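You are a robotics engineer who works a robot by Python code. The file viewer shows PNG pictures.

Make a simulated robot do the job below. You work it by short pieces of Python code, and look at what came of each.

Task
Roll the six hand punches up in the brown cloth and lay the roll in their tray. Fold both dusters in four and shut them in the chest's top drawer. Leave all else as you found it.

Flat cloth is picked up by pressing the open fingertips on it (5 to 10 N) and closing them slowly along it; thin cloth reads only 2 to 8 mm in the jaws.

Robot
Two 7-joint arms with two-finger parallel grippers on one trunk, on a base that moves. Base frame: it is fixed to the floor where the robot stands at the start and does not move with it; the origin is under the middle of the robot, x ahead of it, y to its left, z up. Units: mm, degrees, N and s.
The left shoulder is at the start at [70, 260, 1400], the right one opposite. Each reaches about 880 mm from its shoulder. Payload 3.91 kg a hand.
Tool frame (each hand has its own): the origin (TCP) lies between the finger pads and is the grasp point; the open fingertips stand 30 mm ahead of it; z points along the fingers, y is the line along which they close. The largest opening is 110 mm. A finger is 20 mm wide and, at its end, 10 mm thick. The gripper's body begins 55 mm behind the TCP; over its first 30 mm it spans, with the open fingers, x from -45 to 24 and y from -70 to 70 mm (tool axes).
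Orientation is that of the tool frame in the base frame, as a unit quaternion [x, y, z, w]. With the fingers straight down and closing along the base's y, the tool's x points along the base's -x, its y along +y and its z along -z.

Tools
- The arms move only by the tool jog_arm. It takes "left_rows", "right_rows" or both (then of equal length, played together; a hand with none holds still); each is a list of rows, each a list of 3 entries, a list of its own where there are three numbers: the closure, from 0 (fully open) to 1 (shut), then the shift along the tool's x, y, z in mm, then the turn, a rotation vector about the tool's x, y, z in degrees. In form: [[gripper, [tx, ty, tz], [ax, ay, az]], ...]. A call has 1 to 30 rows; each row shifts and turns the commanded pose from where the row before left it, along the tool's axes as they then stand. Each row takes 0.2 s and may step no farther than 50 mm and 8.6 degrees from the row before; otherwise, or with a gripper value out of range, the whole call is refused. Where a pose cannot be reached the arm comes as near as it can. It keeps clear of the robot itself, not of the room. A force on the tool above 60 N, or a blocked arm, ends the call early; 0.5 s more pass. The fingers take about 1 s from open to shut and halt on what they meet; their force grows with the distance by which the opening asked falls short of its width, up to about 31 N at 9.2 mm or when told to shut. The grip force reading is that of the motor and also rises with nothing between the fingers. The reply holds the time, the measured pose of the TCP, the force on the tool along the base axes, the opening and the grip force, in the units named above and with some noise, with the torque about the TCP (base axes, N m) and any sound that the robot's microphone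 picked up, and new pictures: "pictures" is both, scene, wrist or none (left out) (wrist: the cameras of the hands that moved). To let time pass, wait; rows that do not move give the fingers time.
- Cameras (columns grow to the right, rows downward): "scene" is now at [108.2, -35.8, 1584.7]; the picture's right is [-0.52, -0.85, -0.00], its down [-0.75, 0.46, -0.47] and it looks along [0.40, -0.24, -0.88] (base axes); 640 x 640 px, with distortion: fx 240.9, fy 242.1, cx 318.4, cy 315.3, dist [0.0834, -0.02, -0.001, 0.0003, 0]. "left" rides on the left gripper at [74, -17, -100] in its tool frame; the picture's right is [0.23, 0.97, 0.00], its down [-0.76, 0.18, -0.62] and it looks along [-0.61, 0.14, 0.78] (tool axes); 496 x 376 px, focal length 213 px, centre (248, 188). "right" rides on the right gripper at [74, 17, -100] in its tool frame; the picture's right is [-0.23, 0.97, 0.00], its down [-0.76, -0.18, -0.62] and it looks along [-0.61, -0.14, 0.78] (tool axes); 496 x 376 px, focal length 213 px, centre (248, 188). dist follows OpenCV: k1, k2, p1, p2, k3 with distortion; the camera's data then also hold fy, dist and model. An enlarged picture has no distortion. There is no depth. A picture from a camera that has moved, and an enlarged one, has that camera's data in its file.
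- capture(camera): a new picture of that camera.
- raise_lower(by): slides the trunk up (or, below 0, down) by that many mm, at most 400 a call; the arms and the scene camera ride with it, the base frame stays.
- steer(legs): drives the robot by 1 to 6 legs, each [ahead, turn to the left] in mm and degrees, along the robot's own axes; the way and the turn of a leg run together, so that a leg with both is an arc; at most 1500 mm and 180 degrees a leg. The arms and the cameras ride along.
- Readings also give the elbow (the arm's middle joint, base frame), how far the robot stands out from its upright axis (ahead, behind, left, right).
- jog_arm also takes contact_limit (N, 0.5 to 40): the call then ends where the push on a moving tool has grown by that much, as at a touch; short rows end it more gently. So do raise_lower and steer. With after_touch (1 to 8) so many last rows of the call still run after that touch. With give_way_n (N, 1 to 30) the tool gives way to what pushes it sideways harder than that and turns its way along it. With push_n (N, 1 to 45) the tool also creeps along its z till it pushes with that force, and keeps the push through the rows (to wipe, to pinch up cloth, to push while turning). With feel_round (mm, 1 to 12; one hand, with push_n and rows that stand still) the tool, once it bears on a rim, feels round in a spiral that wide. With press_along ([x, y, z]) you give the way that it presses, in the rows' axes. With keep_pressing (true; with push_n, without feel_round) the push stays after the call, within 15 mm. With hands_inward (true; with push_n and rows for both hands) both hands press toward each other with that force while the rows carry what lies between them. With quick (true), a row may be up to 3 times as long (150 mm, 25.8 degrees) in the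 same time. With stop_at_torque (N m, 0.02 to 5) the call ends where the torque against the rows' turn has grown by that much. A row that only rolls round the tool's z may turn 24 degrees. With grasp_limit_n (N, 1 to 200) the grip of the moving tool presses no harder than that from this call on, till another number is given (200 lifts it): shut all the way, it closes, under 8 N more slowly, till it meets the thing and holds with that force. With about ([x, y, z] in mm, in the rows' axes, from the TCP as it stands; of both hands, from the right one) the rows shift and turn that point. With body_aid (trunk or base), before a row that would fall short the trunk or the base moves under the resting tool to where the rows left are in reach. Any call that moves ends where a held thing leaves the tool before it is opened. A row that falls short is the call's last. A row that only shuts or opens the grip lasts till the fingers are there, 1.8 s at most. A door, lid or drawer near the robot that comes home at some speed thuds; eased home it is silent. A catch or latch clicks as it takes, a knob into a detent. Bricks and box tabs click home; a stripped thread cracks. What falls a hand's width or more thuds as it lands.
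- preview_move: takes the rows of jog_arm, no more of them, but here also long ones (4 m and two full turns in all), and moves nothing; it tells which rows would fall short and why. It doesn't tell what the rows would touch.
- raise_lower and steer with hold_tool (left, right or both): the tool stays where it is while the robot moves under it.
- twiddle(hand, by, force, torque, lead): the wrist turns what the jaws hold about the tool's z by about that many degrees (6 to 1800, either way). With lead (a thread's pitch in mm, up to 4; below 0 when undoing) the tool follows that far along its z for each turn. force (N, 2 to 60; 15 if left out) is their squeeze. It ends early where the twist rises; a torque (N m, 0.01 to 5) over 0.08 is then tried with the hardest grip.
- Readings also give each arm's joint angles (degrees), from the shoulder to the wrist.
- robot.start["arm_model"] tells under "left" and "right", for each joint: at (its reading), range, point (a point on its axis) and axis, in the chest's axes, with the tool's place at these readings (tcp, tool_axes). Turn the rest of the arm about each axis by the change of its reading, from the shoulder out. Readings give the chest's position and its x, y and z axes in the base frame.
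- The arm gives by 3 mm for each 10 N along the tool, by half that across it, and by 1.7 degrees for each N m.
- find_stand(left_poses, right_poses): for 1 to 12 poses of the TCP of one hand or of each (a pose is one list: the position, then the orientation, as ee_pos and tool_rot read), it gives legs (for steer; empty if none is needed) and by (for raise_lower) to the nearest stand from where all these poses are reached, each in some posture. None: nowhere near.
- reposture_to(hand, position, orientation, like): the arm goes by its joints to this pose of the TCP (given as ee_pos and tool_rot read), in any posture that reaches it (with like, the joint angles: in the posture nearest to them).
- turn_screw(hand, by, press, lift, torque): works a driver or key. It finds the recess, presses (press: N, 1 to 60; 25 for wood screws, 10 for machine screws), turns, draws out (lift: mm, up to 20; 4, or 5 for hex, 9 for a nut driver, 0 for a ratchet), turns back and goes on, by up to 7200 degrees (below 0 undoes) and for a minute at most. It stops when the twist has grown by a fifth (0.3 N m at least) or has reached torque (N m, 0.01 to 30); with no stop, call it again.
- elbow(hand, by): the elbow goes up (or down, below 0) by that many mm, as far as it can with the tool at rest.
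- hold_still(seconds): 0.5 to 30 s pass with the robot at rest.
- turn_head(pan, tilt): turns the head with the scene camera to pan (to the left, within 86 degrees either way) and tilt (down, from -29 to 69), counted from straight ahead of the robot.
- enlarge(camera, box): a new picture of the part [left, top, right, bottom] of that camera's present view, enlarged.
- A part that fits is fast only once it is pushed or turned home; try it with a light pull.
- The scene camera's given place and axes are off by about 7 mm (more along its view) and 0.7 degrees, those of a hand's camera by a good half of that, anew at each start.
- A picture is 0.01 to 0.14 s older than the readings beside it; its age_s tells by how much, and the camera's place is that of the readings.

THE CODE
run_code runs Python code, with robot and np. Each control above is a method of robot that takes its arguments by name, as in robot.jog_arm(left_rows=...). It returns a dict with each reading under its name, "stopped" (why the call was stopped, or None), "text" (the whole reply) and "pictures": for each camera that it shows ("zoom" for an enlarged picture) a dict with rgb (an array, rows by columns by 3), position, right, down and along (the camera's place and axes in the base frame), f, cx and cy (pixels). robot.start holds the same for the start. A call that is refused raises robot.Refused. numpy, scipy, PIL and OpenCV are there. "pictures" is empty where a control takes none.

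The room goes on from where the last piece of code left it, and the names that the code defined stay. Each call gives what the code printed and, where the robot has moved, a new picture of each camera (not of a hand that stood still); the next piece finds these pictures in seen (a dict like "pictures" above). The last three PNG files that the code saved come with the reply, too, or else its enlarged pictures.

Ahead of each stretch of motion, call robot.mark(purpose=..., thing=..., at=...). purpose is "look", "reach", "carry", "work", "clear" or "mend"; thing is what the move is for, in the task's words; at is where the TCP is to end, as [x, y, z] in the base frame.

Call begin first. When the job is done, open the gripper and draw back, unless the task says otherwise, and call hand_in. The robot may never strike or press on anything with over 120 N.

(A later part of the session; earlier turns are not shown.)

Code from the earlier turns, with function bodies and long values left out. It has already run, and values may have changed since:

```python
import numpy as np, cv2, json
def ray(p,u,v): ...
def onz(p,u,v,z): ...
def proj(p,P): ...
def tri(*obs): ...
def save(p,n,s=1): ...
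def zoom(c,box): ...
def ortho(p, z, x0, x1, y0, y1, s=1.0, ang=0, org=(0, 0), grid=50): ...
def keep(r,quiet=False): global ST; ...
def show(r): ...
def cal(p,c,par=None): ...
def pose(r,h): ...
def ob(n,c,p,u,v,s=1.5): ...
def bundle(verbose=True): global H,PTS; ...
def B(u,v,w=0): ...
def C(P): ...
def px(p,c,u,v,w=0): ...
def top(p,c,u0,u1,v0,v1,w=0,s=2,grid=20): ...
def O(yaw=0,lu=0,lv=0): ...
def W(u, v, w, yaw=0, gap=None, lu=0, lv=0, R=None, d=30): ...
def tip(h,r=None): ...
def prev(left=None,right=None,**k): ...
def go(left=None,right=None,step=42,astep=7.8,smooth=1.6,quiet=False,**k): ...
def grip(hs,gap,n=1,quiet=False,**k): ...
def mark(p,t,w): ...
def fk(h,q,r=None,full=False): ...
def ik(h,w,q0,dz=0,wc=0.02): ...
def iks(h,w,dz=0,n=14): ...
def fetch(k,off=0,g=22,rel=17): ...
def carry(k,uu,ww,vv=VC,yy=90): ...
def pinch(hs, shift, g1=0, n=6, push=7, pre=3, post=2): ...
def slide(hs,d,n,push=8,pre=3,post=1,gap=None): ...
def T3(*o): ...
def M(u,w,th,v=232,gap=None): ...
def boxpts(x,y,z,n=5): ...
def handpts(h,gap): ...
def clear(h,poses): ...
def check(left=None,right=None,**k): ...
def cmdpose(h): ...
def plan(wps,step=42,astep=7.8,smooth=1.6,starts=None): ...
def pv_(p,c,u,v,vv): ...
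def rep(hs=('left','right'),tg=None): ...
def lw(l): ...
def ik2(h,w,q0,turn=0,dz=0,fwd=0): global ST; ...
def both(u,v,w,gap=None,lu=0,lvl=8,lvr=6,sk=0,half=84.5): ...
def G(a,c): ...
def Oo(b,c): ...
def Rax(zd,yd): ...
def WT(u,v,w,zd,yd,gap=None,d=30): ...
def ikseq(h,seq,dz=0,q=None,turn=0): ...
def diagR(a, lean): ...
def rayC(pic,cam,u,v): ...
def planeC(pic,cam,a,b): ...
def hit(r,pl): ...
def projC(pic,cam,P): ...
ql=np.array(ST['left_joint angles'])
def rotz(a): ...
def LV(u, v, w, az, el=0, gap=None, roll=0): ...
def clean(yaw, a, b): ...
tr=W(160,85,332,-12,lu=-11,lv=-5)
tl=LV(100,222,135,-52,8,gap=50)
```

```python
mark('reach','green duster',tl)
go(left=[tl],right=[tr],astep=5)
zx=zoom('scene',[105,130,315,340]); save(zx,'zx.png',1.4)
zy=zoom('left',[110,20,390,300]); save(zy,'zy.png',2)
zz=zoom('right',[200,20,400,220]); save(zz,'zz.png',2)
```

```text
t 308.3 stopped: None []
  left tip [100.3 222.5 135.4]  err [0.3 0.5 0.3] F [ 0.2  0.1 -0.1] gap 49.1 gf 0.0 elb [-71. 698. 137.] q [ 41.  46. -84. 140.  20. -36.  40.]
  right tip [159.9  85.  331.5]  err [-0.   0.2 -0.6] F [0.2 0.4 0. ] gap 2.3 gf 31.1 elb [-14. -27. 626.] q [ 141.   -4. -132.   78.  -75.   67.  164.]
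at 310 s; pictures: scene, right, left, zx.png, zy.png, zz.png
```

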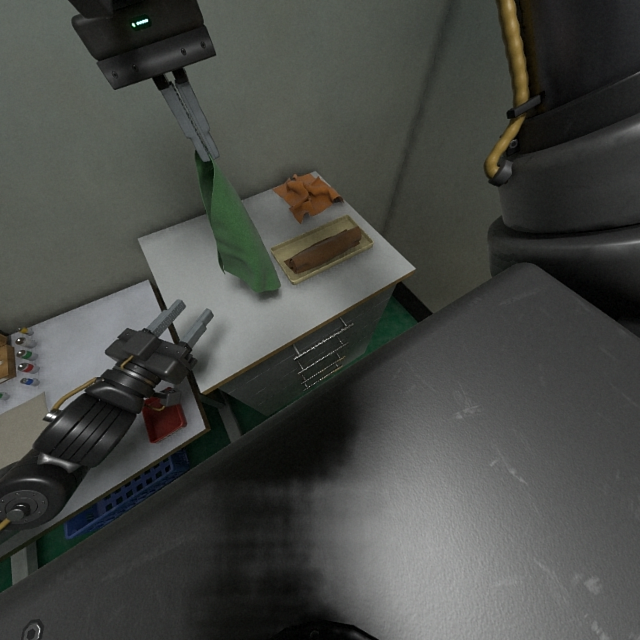

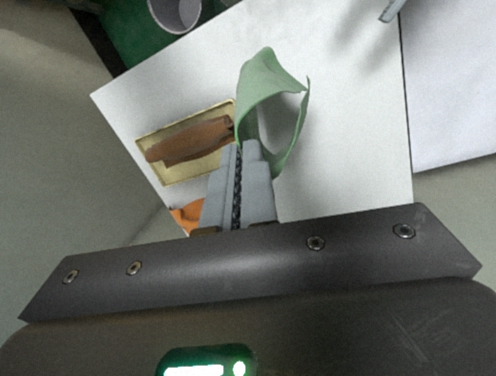

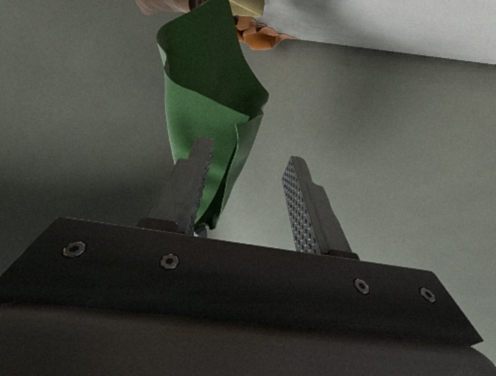

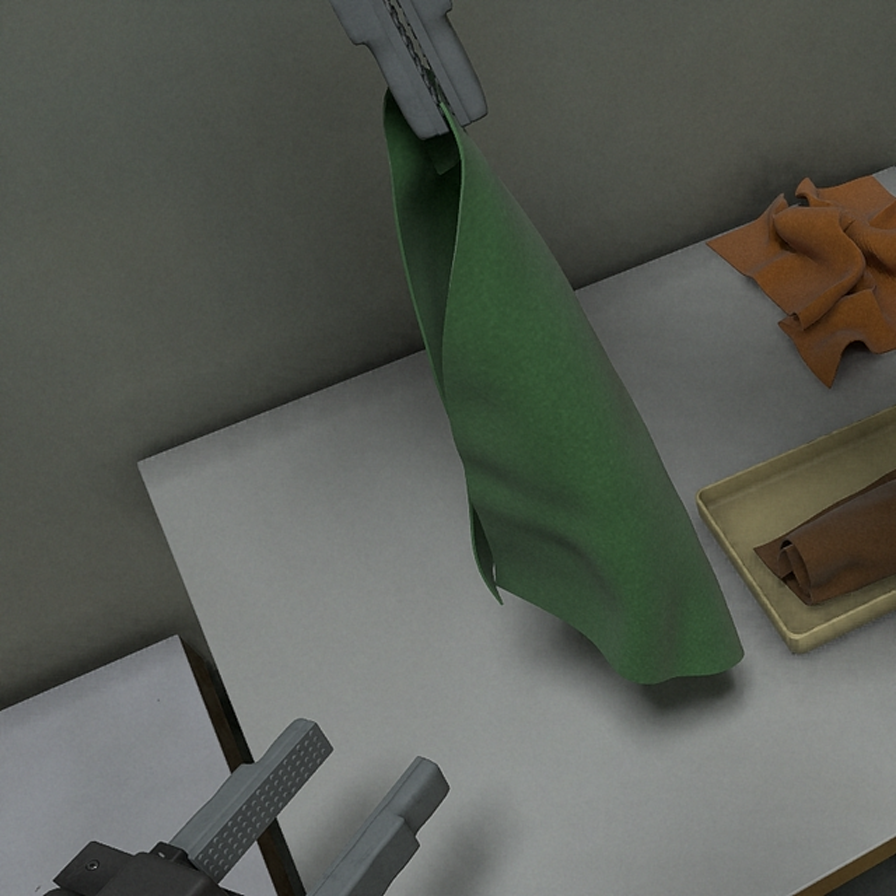

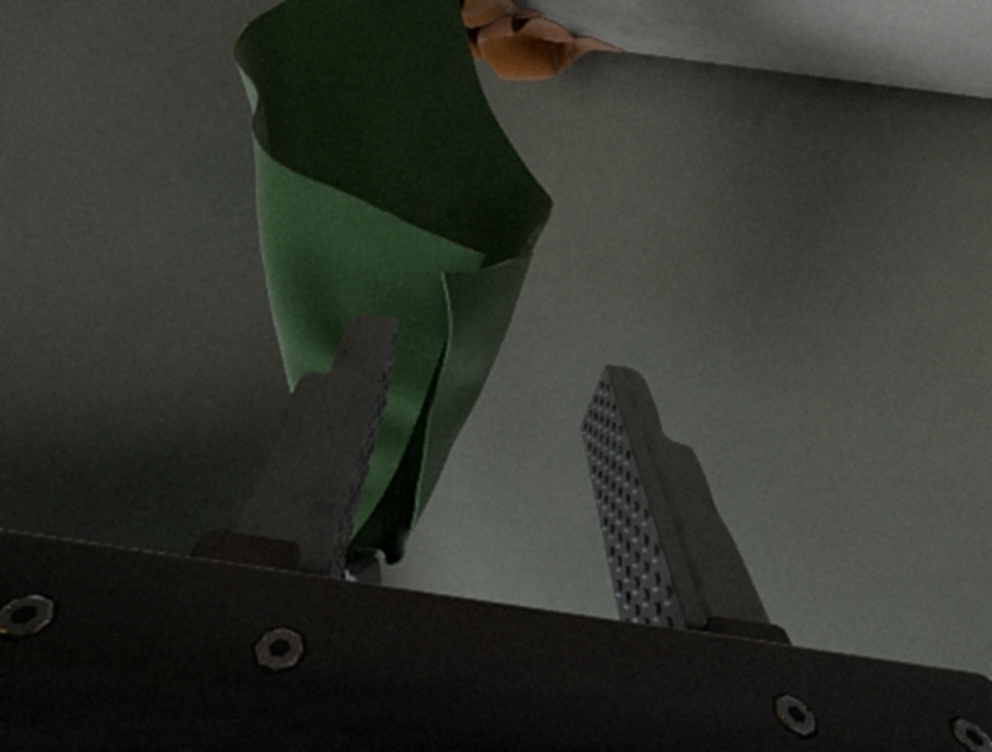

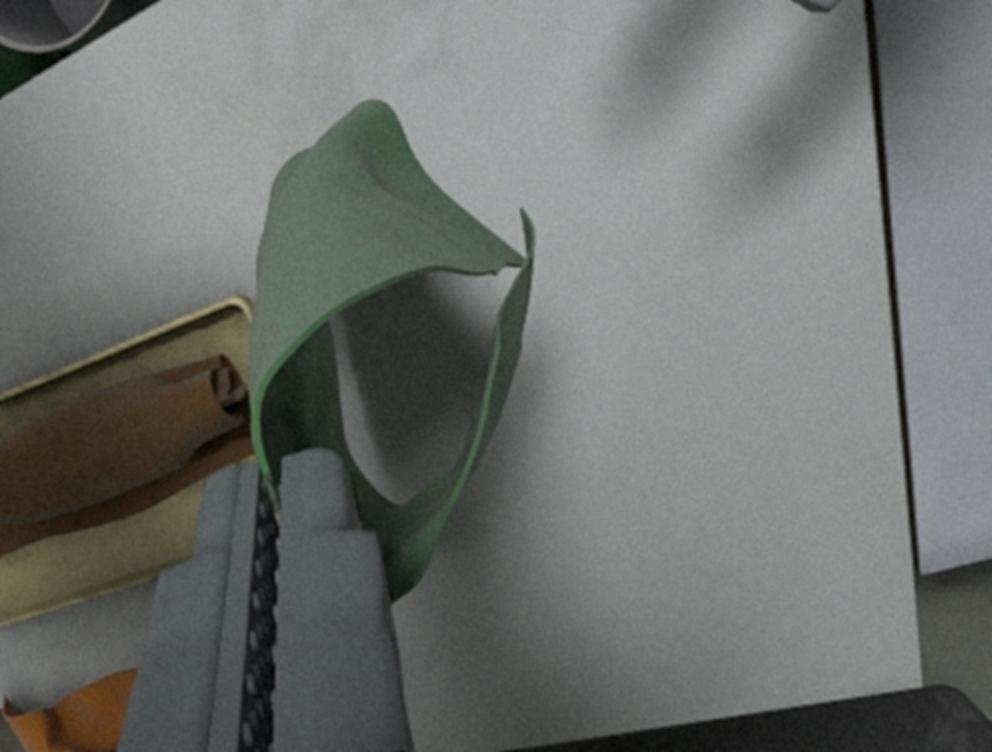

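```python
K=T3(('scene',zx,501/1.4,603/1.4),('left',zy,443/2,274/2),('right',zz,521/2,208/2)); print(K)
K2=T3(('scene',zx,496/1.4,586/1.4),('left',zy,485/2,255/2),('right',zz,524/2,263/2)); print(K2)
for p in [(521,208),(532,240),(530,275),(520,350),(470,475),(524,263),(470,222),(420,165),(375,100)]:
    print(p, np.round(px(zz,'right',p[0]/2,p[1]/2,K[0][2]),0))
print(T3(('left',zy,528/2,258/2),('right',zz,520/2,350/2)))
print(T3(('left',zy,445/2,345/2),('scene',zx,474/1.4,505/1.4)))
```

```text
(array([143.4, 145.5, 138. ]), [1.3, 3.0, 2.1])
(array([162.7, 143.1, 129.9]), [0.9, 1.7, 0.8])
(521, 208) [145. 147. 138.]
(532, 240) [156. 148. 138.]
(530, 275) [167. 144. 138.]
(520, 350) [191. 134. 138.]
(470, 475) [232. 101. 138.]
(524, 263) [162. 143. 138.]
(470, 222) [142. 130. 138.]
(420, 165) [118. 119. 138.]
(375, 100) [ 94. 111. 138.]
(array([192.9, 134.2, 131.3]), [0.6, 0.6])
(array([163.6, 132.3, 175.6]), [4.5, 4.5])
at 310 s; pictures: none, as the robot has not moved
```

```python
a1=LV(124,165,147,-26,5,gap=36); a2=LV(171,142,145,-26,5,gap=36)
check(left=[a1,a2],step=22,astep=6)
```

```text
left near: {}
9 rows: every row is in reach
at 310 s; pictures: scene
```

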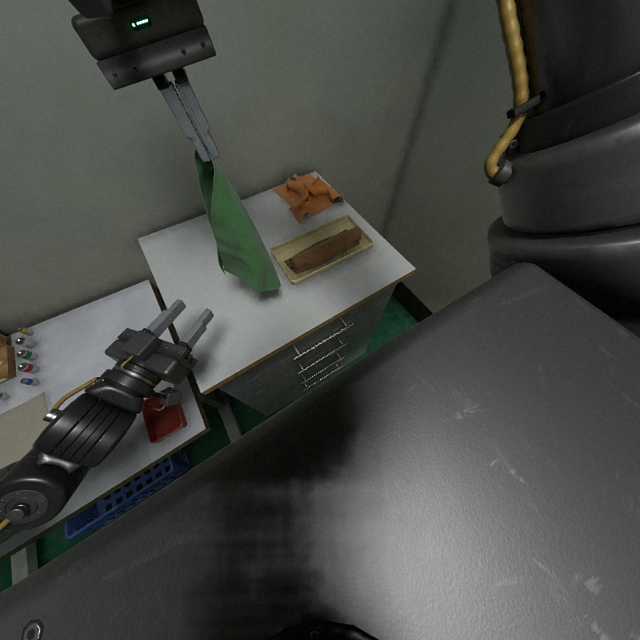

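```python
mark('reach','green duster',a2)
go(left=[a1,a2],step=20,astep=6)
zx=zoom('scene',[170,210,290,330]); save(zx,'zx.png',1.4)
zy=zoom('left',[150,60,350,260]); save(zy,'zy.png',2)
zz=zoom('right',[240,30,360,150]); save(zz,'zz.png',2)
```

```text
t 311.7 stopped: None []
  left tip [171.4 141.5 145.4]  err [ 0.4 -0.6  0.5] F [-0.4  0.2  0. ] gap 37.4 gf 0.0 elb [-145.  431.  -12.] q [ 16.   2. -63. 127.  52. -46. -21.]
at 313 s; pictures: scene, left, zx.png, zy.png, zz.png
```

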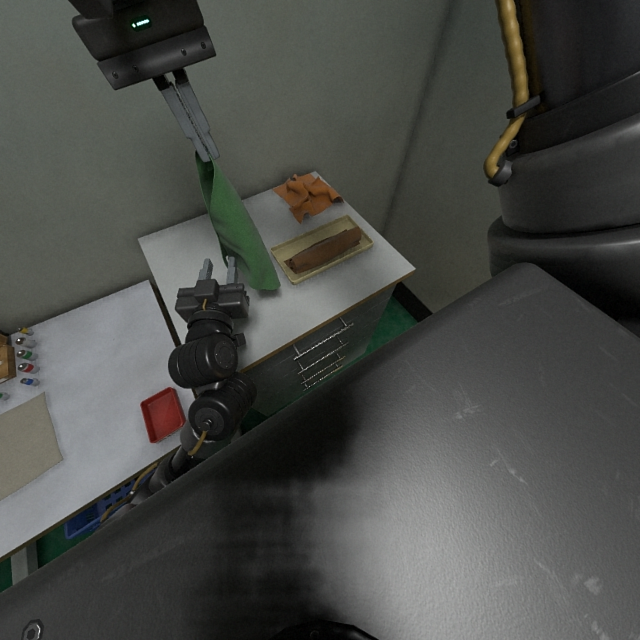

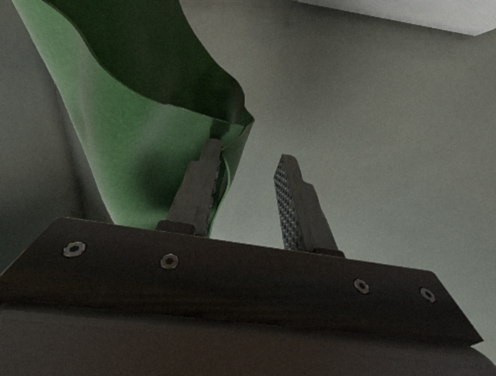

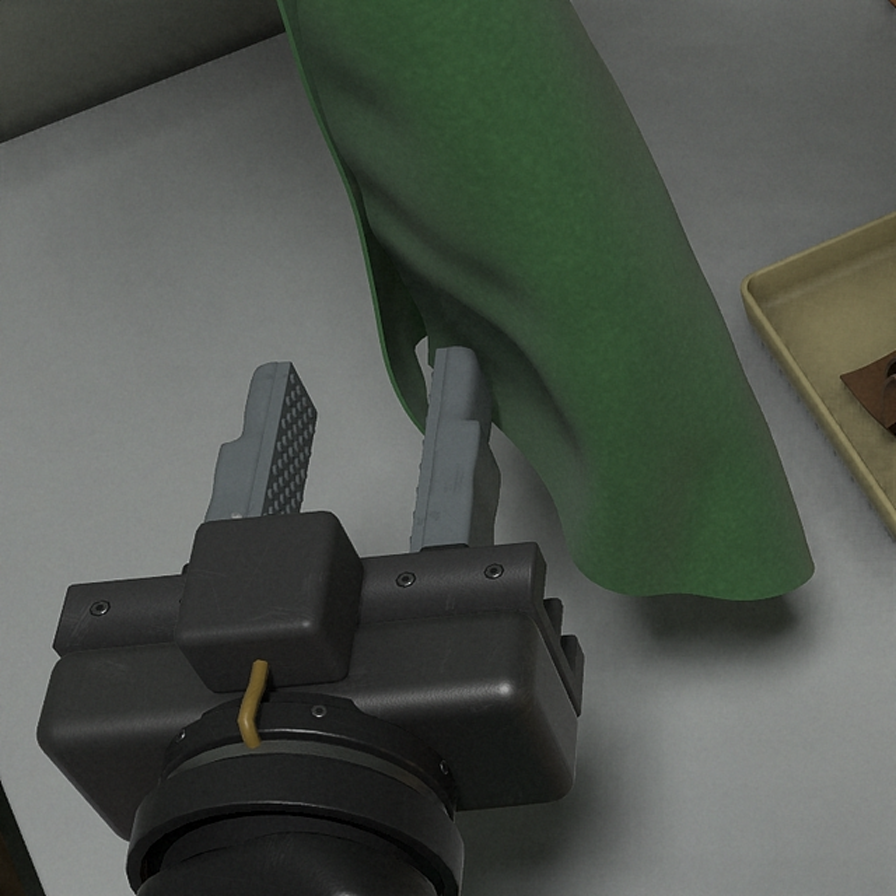

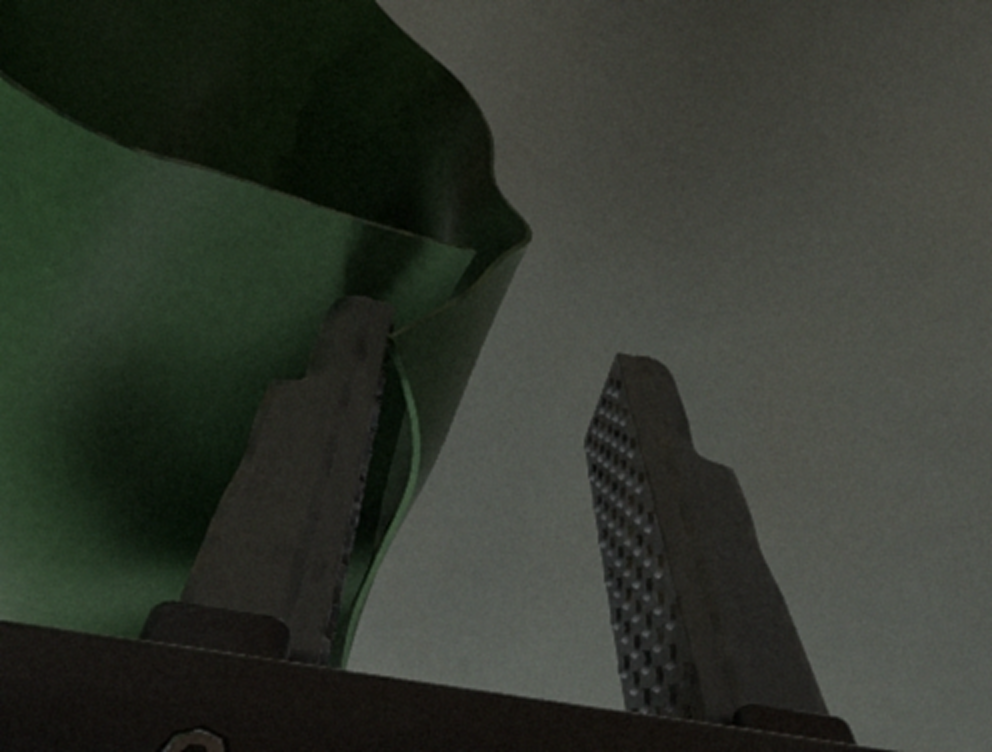

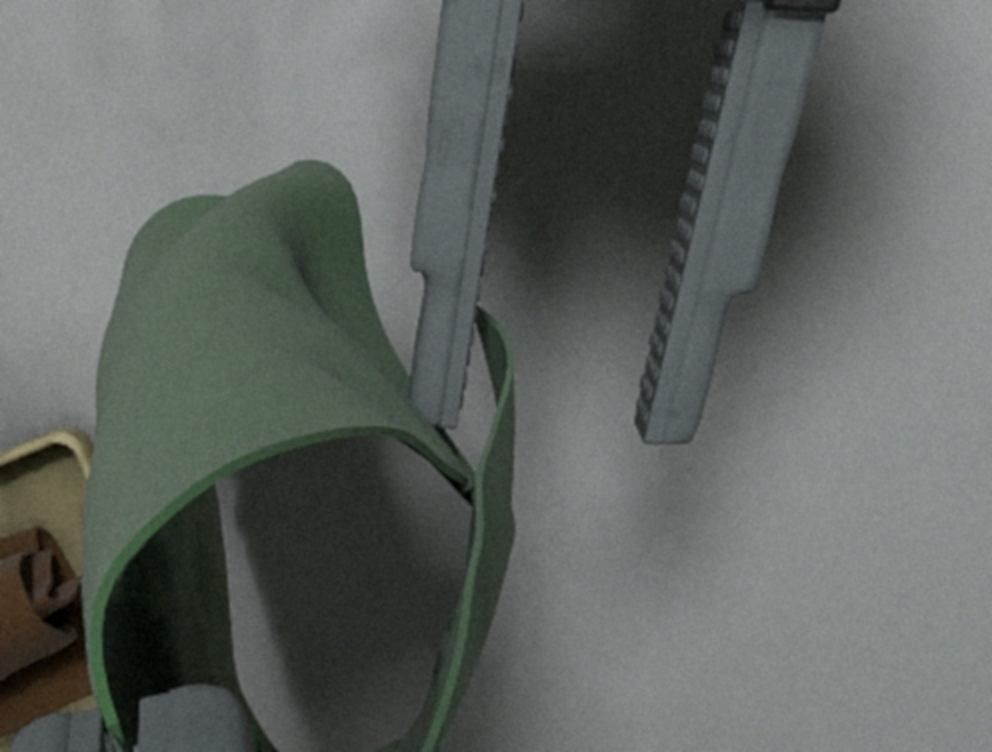

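```python
grip(['left'],0)
zy=zoom('left',[150,60,350,260]); save(zy,'zy.png',2)
zz=zoom('right',[240,30,360,150]); save(zz,'zz.png',2)
```

```text
t 314.2 stopped: None []
  left tip [171.3 141.6 145.3]  F [-0.4  0.2 -0.1] gap 2.0 gf 31.2 elb [-145.  431.  -12.] q [ 16.   2. -63. 127.  52. -46. -21.]
at 315 s; pictures: scene, left, zy.png, zz.png
```

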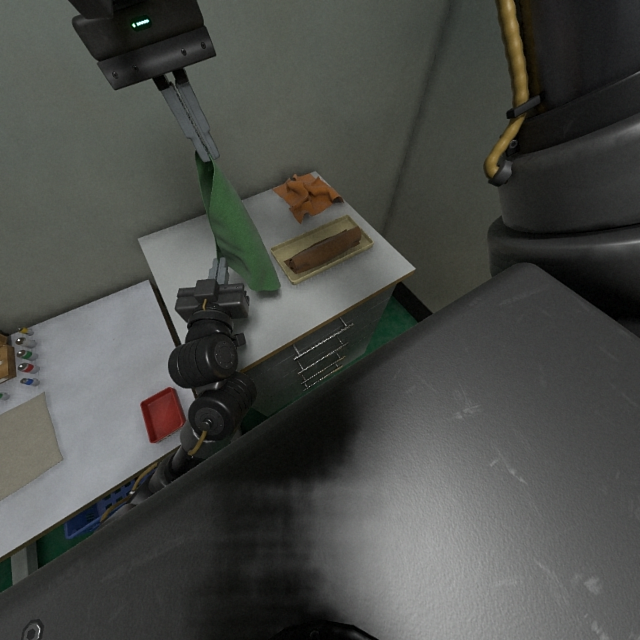

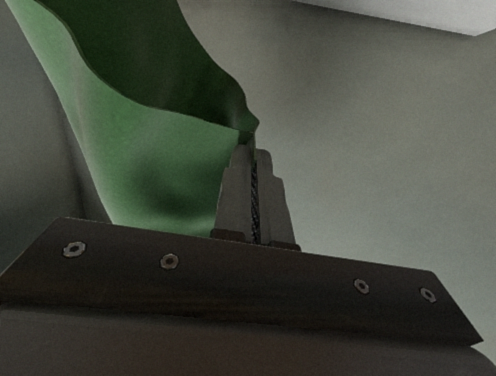

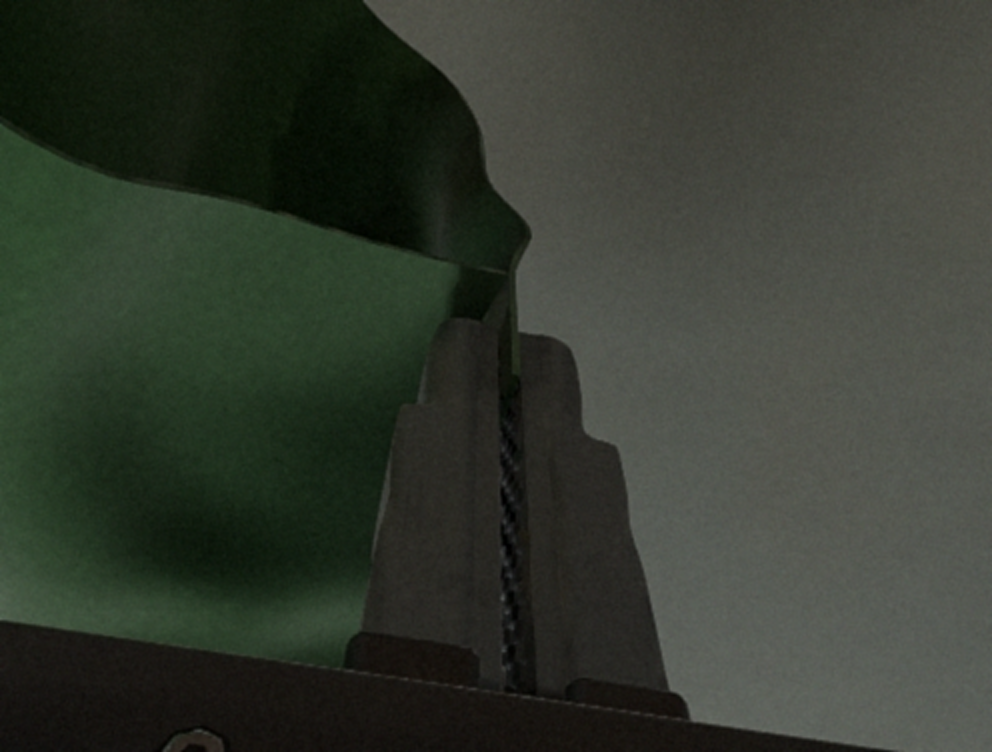

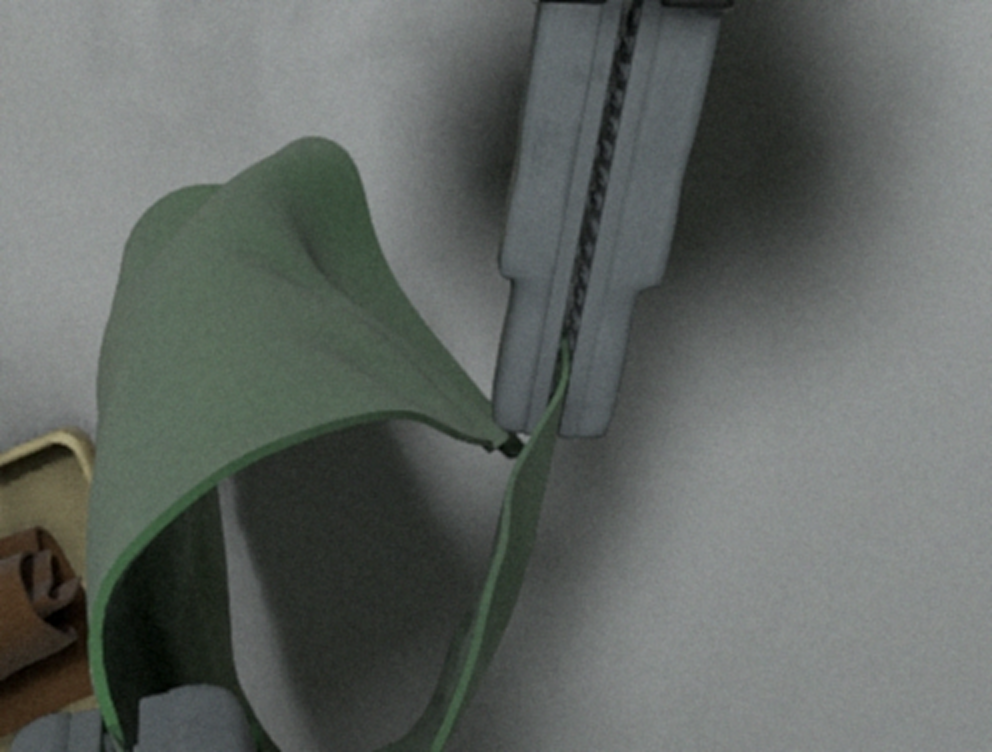

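```python
def pairpose(Rt,phi,D):
    return np.array(Rt)+D*np.array([0,np.sin(np.radians(phi)),-np.cos(np.radians(phi))])
Ls=[];Rs=[]
for Rt,phi,az,el,yaw,a,b in [((162,80,333),35,-52,22,22,7,3),((165,76,328),53,-74,41,52,5,16),((168,72,302),73,-87,60,78,3,28),((170,70,266),90,-90,76,90,0,35)]:
    lu,lv=clean(yaw,a,b)
    Rs.append(W(*Rt,yaw,lu=lu,lv=lv))
    Lt=pairpose(Rt,phi,193); Lt[0]+=4 if phi<40 else 0
    Ls.append(LV(*Lt,az,el))
    print(Lt.round())
check(left=Ls,right=Rs,astep=6.5)
```

```text
[166. 191. 175.]
[165. 230. 212.]
[168. 257. 246.]
[170. 263. 266.]
  left near: {}
  right near: {}
20 rows: every row is in reach
at 315 s; pictures: scene
```

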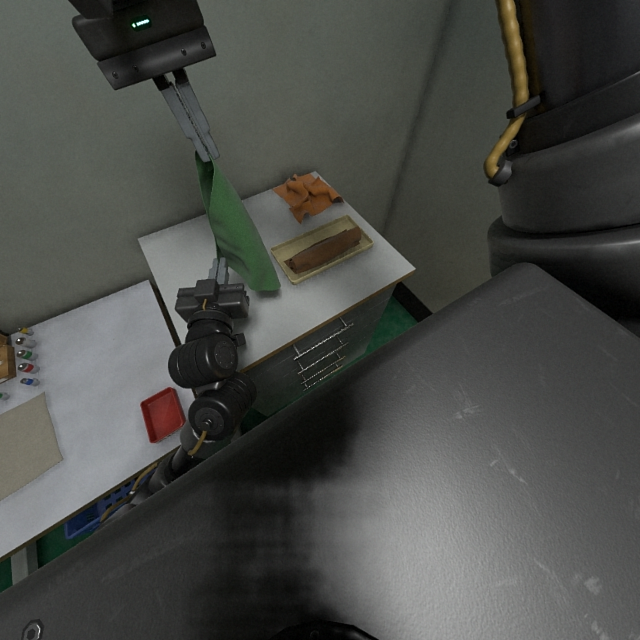

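```python
from scipy.spatial.transform import Rotation as Rot
pl_=plan({'left':Ls,'right':Rs},astep=6.5)
print(type(pl_), (pl_.keys() if isinstance(pl_,dict) else len(pl_)))
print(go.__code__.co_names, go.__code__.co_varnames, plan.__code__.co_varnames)
```

```text
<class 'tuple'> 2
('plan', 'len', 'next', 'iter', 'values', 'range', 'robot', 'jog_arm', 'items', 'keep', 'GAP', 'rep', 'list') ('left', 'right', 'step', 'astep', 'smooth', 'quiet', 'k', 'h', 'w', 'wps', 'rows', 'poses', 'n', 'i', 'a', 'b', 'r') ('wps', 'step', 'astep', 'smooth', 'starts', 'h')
at 315 s; pictures: none, as the robot has not moved
```

```python
rows,poses=pl_
def tips_of(ps): return np.array([C(p[0]+p[1][:,2]*30) for p in ps])
def dists(**k):
    left=k.pop('left'); right=k.pop('right')
    rows,poses=plan({'left':left,'right':right},**k)
    a=tips_of(poses['left']); b=tips_of(poses['right']); return np.linalg.norm(a-b,axis=1).round(0),a,b
print(dists(left=Ls,right=Rs,astep=6.5)[0])
```

```text
[194. 193. 192. 191. 192. 192. 192. 191. 190. 190. 191. 192. 191. 190. 190. 191. 191. 191. 192. 193.]
at 315 s; pictures: none, as the robot has not moved
```

```python
mark('work','green duster',Ls[-1])
go(left=Ls,right=Rs,astep=6.5)
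zx=zoom('scene',[90,130,330,370]); save(zx,'zx.png',1.4)
```

```text
t 319.4 stopped: None []
  left tip [169.4 263.4 266.1]  err [-0.8  0.5  0.1] F [-0.7  0.2  0. ] gap 2.0 gf 31.4 elb [ 49. 551. 538.] q [122.  21. -99. 100. -71.  31.  87.]
  right tip [170.3  70.7 266.3]  err [0.2 0.5 0.2] F [ 0.4 -0.4 -1.1] gap 2.3 gf 30.5 elb [ -12. -279.  537.] q [ 129.   37. -120.  109.  -35.   34.   89.]
at 320 s; pictures: scene, right, left, zx.png
```

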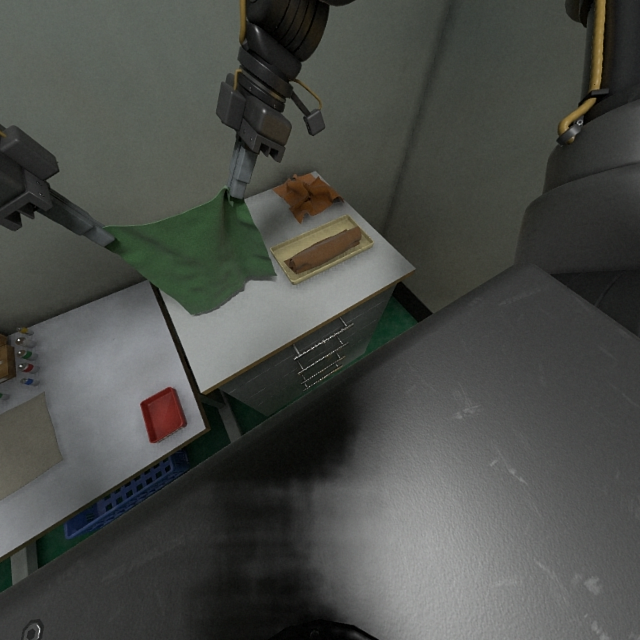

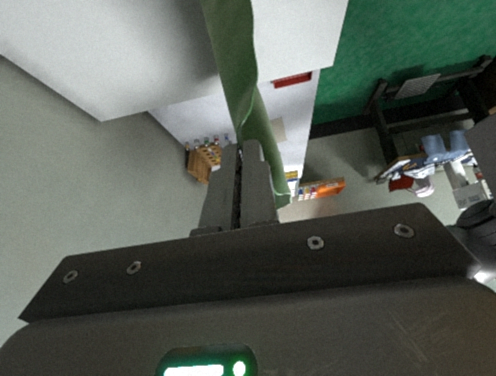

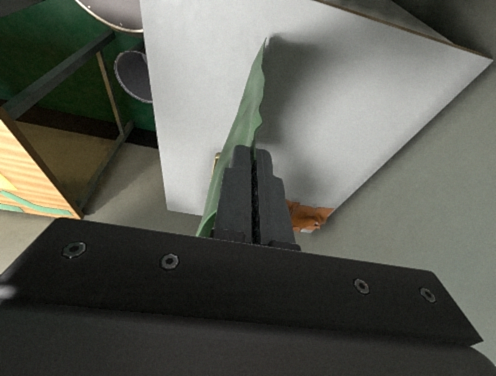

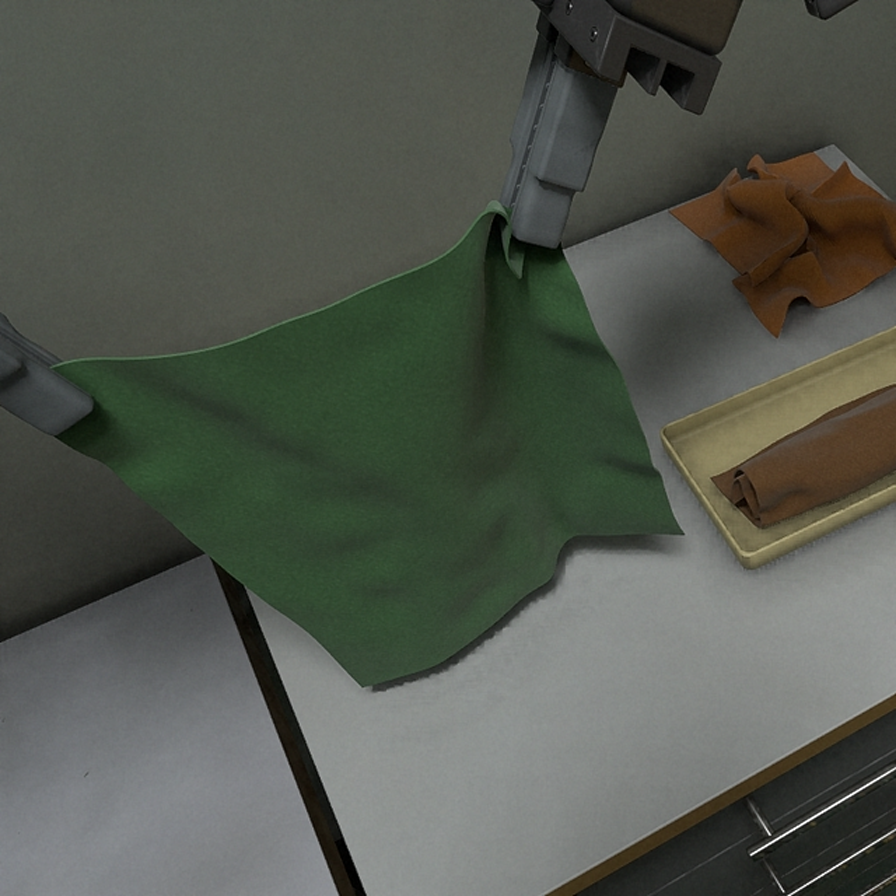

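```python
zy=zoom('left',[190,20,330,200]); save(zy,'zy.png',2)
zz=zoom('right',[170,0,330,215]); save(zz,'zz.png',2)
l=seen['left']
print(T3(('scene',zx,365/1.4,686/1.4),('left',l,267,38)))
plU=lambda u0:(np.array([u0,0,0.]),np.array([1.,0,0]))
for p in [(365,686),(683,534),(565,540),(440,665),(53,367),(55,435),(495,202),(521,277),(250,332),(563,250)]:
    r=rayC(zx,'scene',p[0]/1.4,p[1]/1.4)
    print(p,[hit(r,plU(u0)).round(0) for u0 in (160,170,180)])
```

```text
(array([182.9, 259.8,  15.3]), [0.8, 0.8])
(365, 686) [array([160., 254.,  44.]), array([170., 257.,  31.]), array([180., 260.,  18.])]
(683, 534) [array([160.,  40.,  40.]), array([170.,  37.,  27.]), array([180.,  34.,  14.])]
(565, 540) [array([160., 111.,  85.]), array([170., 110.,  73.]), array([180., 109.,  61.])]
(440, 665) [array([160., 213.,  30.]), array([170., 214.,  17.]), array([180., 216.,   3.])]
(53, 367) [array([160., 256., 291.]), array([170., 258., 284.]), array([180., 261., 278.])]
(55, 435) [array([160., 273., 265.]), array([170., 276., 258.]), array([180., 279., 251.])]
(495, 202) [array([160.,  82., 291.]), array([170.,  80., 285.]), array([180.,  78., 278.])]
(521, 277) [array([160.,  82., 255.]), array([170.,  80., 248.]), array([180.,  79., 241.])]
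(250, 332) [array([160., 191., 276.]), array([170., 192., 270.]), array([180., 193., 263.])]
(563, 250) [array([160.,  60., 260.]), array([170.,  58., 253.]), array([180.,  56., 246.])]
at 321 s; pictures: zy.png, zz.png
```

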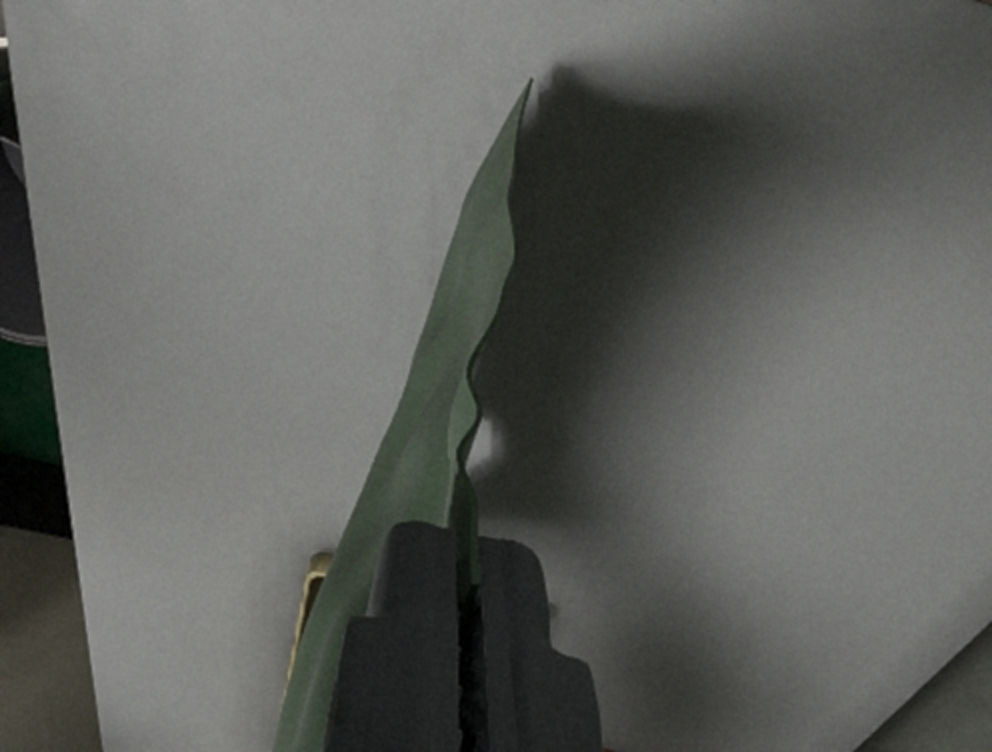

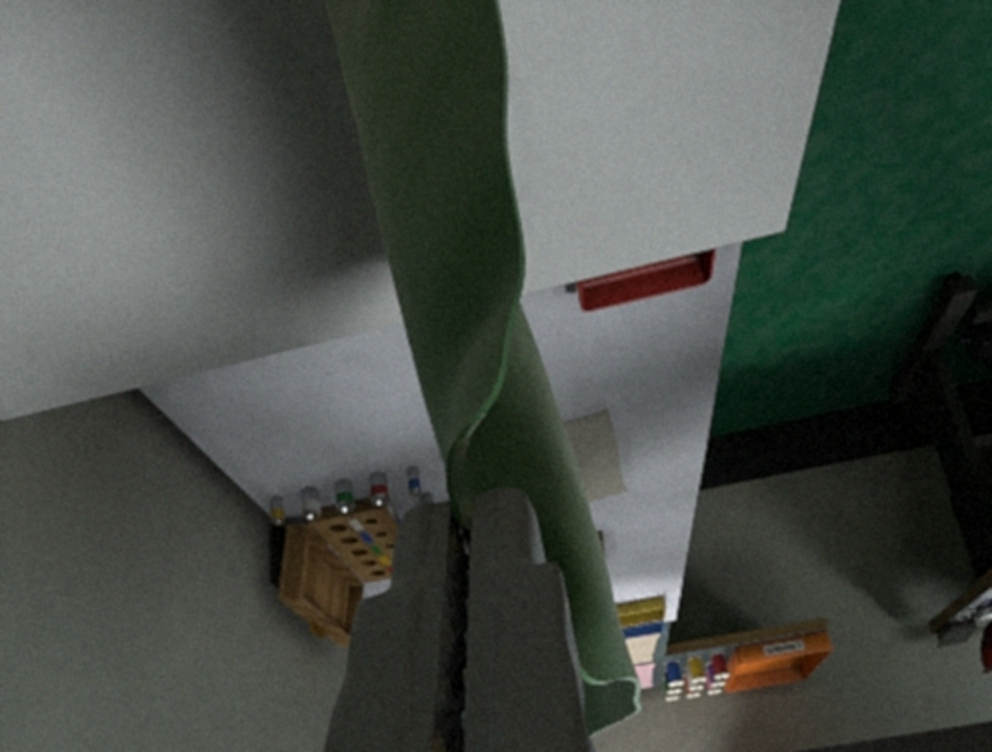

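```python
L1=[W(205,272,250,-90,lv=-12),W(290,273,185,-90,lv=-12,lu=-5),W(372,273,122,-90,lv=-12,lu=0)]
R1=[W(205,73,234,90,lv=35),W(290,74,169,90,lv=33,lu=-3),W(372,74,106,90,lv=30,lu=0)]
check(left=L1,right=R1,step=22)
print(dists(left=L1,right=R1,step=22)[0])
```

```text
left near: {}
  right near: {}
14 rows: every row is in reach
[194. 196. 199. 200. 200. 200. 200. 200. 200. 200. 200. 200. 200. 200.]
at 321 s; pictures: scene
```

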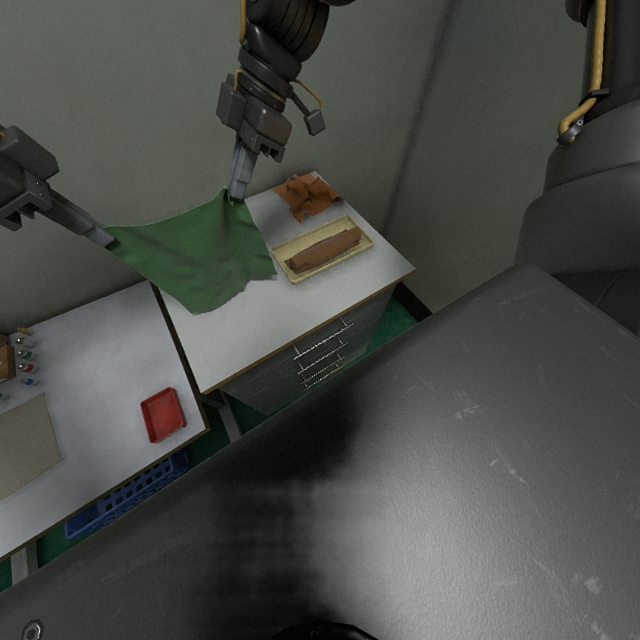

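```python
R1=[W(205,76,234,90,lv=35),W(290,77,169,90,lv=33,lu=-3),W(372,77,106,90,lv=30,lu=0)]
mark('work','green duster',L1[-1])
go(left=L1,right=R1,step=20)
zx=zoom('scene',[110,150,310,350]); save(zx,'zx.png',1.4)
```

```text
t 324.1 stopped: None []
  left tip [372.  271.2 121.1]  err [ 0.1 -1.8 -0.9] F [-0.2  0.5  0. ] gap 2.0 gf 30.7 elb [105. 381. 412.] q [ 104.   -7. -140.   33.  -55.   58.   55.]
  right tip [370.9  76.  104.9]  err [-1. -1. -1.] F [ 0.1 -0.2 -0.6] gap 2.3 gf 31.4 elb [ 103. -116.  412.] q [ 103.   10. -134.   50.  -29.   54.   68.]
at 324 s; pictures: scene, right, left, zx.png
```

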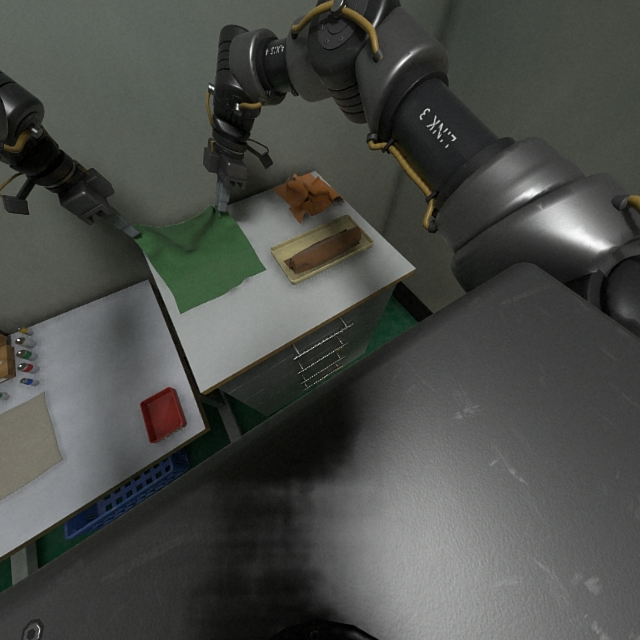

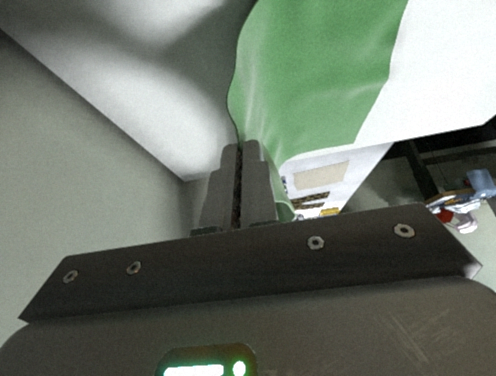

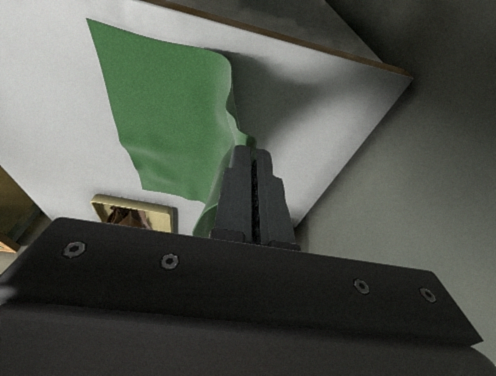

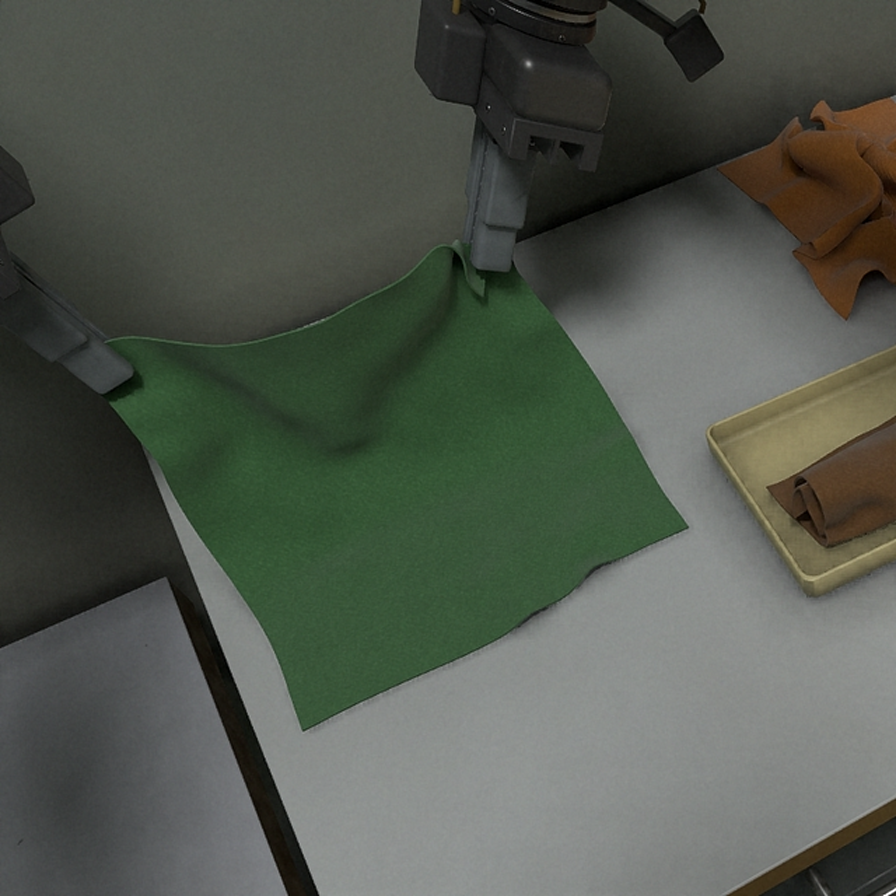

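```python
l=seen['left']
for p in [(303,730),(689,527),(270,640),(640,450)]:
    print(p,np.round(px(zx,'scene',p[0]/1.4,p[1]/1.4,-1.5),0))
for p in [(86,18),(143,190),(200,47)]:
    print(p,np.round(px(l,'left',p[0],p[1],-1.5),0))
print(T3(('scene',zx,303/1.4,730/1.4),('left',l,86,18)),T3(('scene',zx,689/1.4,527/1.4),('left',l,143,190)))
for p in [(108,341),(105,395),(445,245),(484,297),(513,262)]:
    r=rayC(zx,'scene',p[0]/1.4,p[1]/1.4)
    print(p,[hit(r,plU(u0)).round(0) for u0 in (362,372)])
```

```text
(303, 730) [214. 286.  -2.]
(689, 527) [225.  43.  -2.]
(270, 640) [283. 283.  -2.]
(640, 450) [298.  41.  -2.]
(86, 18) [214. 287.  -2.]
(143, 190) [227.  42.  -2.]
(200, 47) [315. 288.  -2.]
(array([214.1, 286.4,  -1.7]), [0.5, 0.5]) (array([226.3,  42.7,  -1.6]), [0.7, 0.7])
(108, 341) [array([362., 262., 147.]), array([372., 263., 140.])]
(105, 395) [array([362., 280., 121.]), array([372., 282., 114.])]
(445, 245) [array([362.,  94., 130.]), array([372.,  93., 123.])]
(484, 297) [array([362.,  86.,  92.]), array([372.,  84.,  85.])]
(513, 262) [array([362.,  63., 106.]), array([372.,  61.,  99.])]
at 324 s; pictures: none, as the robot has not moved
```

```python
L2=[W(297,272,68,-90,lv=-10,lu=20),W(236,272,26,-92,lv=-8,lu=36),W(229,272,11,-93,lv=-8,lu=38)]
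R2=[W(312,74,62,105,lv=16,lu=-3),W(260,70,30,122,lv=-4,lu=-12),W(262,70,8,125,lv=-8,lu=-14)]
check(left=L2,right=R2,step=20,astep=6)
print(dists(left=L2,right=R2,step=20,astep=6)[0])
```

```text
left near: {('fin', 'top'): (7, 13)}
  right near: {('fin', 'top'): (7, 13)}
13 rows: every row is in reach
[196. 196. 197. 197. 198. 199. 199. 200. 201. 202. 203. 204. 205.]
at 324 s; pictures: scene
```

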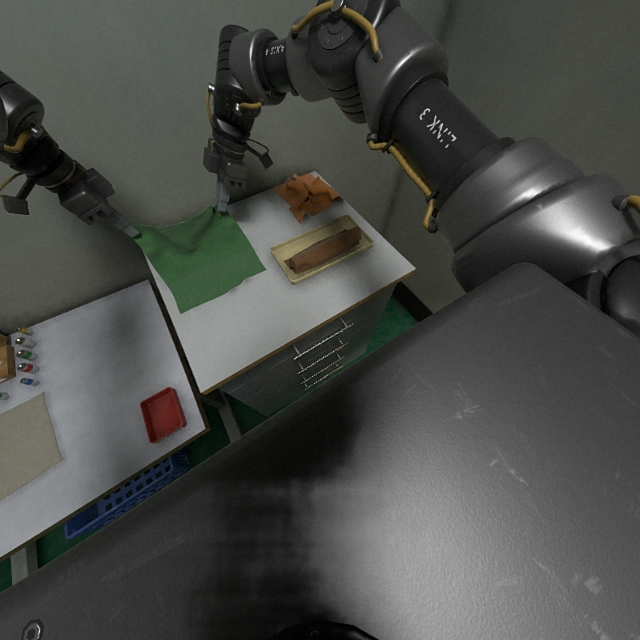

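```python
mark('work','green duster',L2[-1])
go(left=L2,right=R2,step=18,astep=5)
zx=zoom('scene',[140,205,290,355]); save(zx,'zx.png',1.4)
zy=zoom('left',[110,20,390,300]); save(zy,'zy.png',2)
zz=zoom('right',[110,20,390,300]); save(zz,'zz.png',2)
```

```text
t 327.8 stopped: None []
  left tip [228.4 272.8  11.1]  err [-0.6  0.8  0.2] F [-0.4  0.2  0. ] gap 2.0 gf 30.7 elb [110. 511. 377.] q [  97.   14. -121.  114.  -56.  -44.   90.]
  right tip [262.5  70.4   8.6]  err [0.6 0.4 0.5] F [-0.2  0.3  0.5] gap 2.3 gf 30.8 elb [ 98.  25. 370.] q [  97.  -13. -146.   45.  -66.   52.   21.]
at 328 s; pictures: scene, right, left, zx.png, zy.png, zz.png
```

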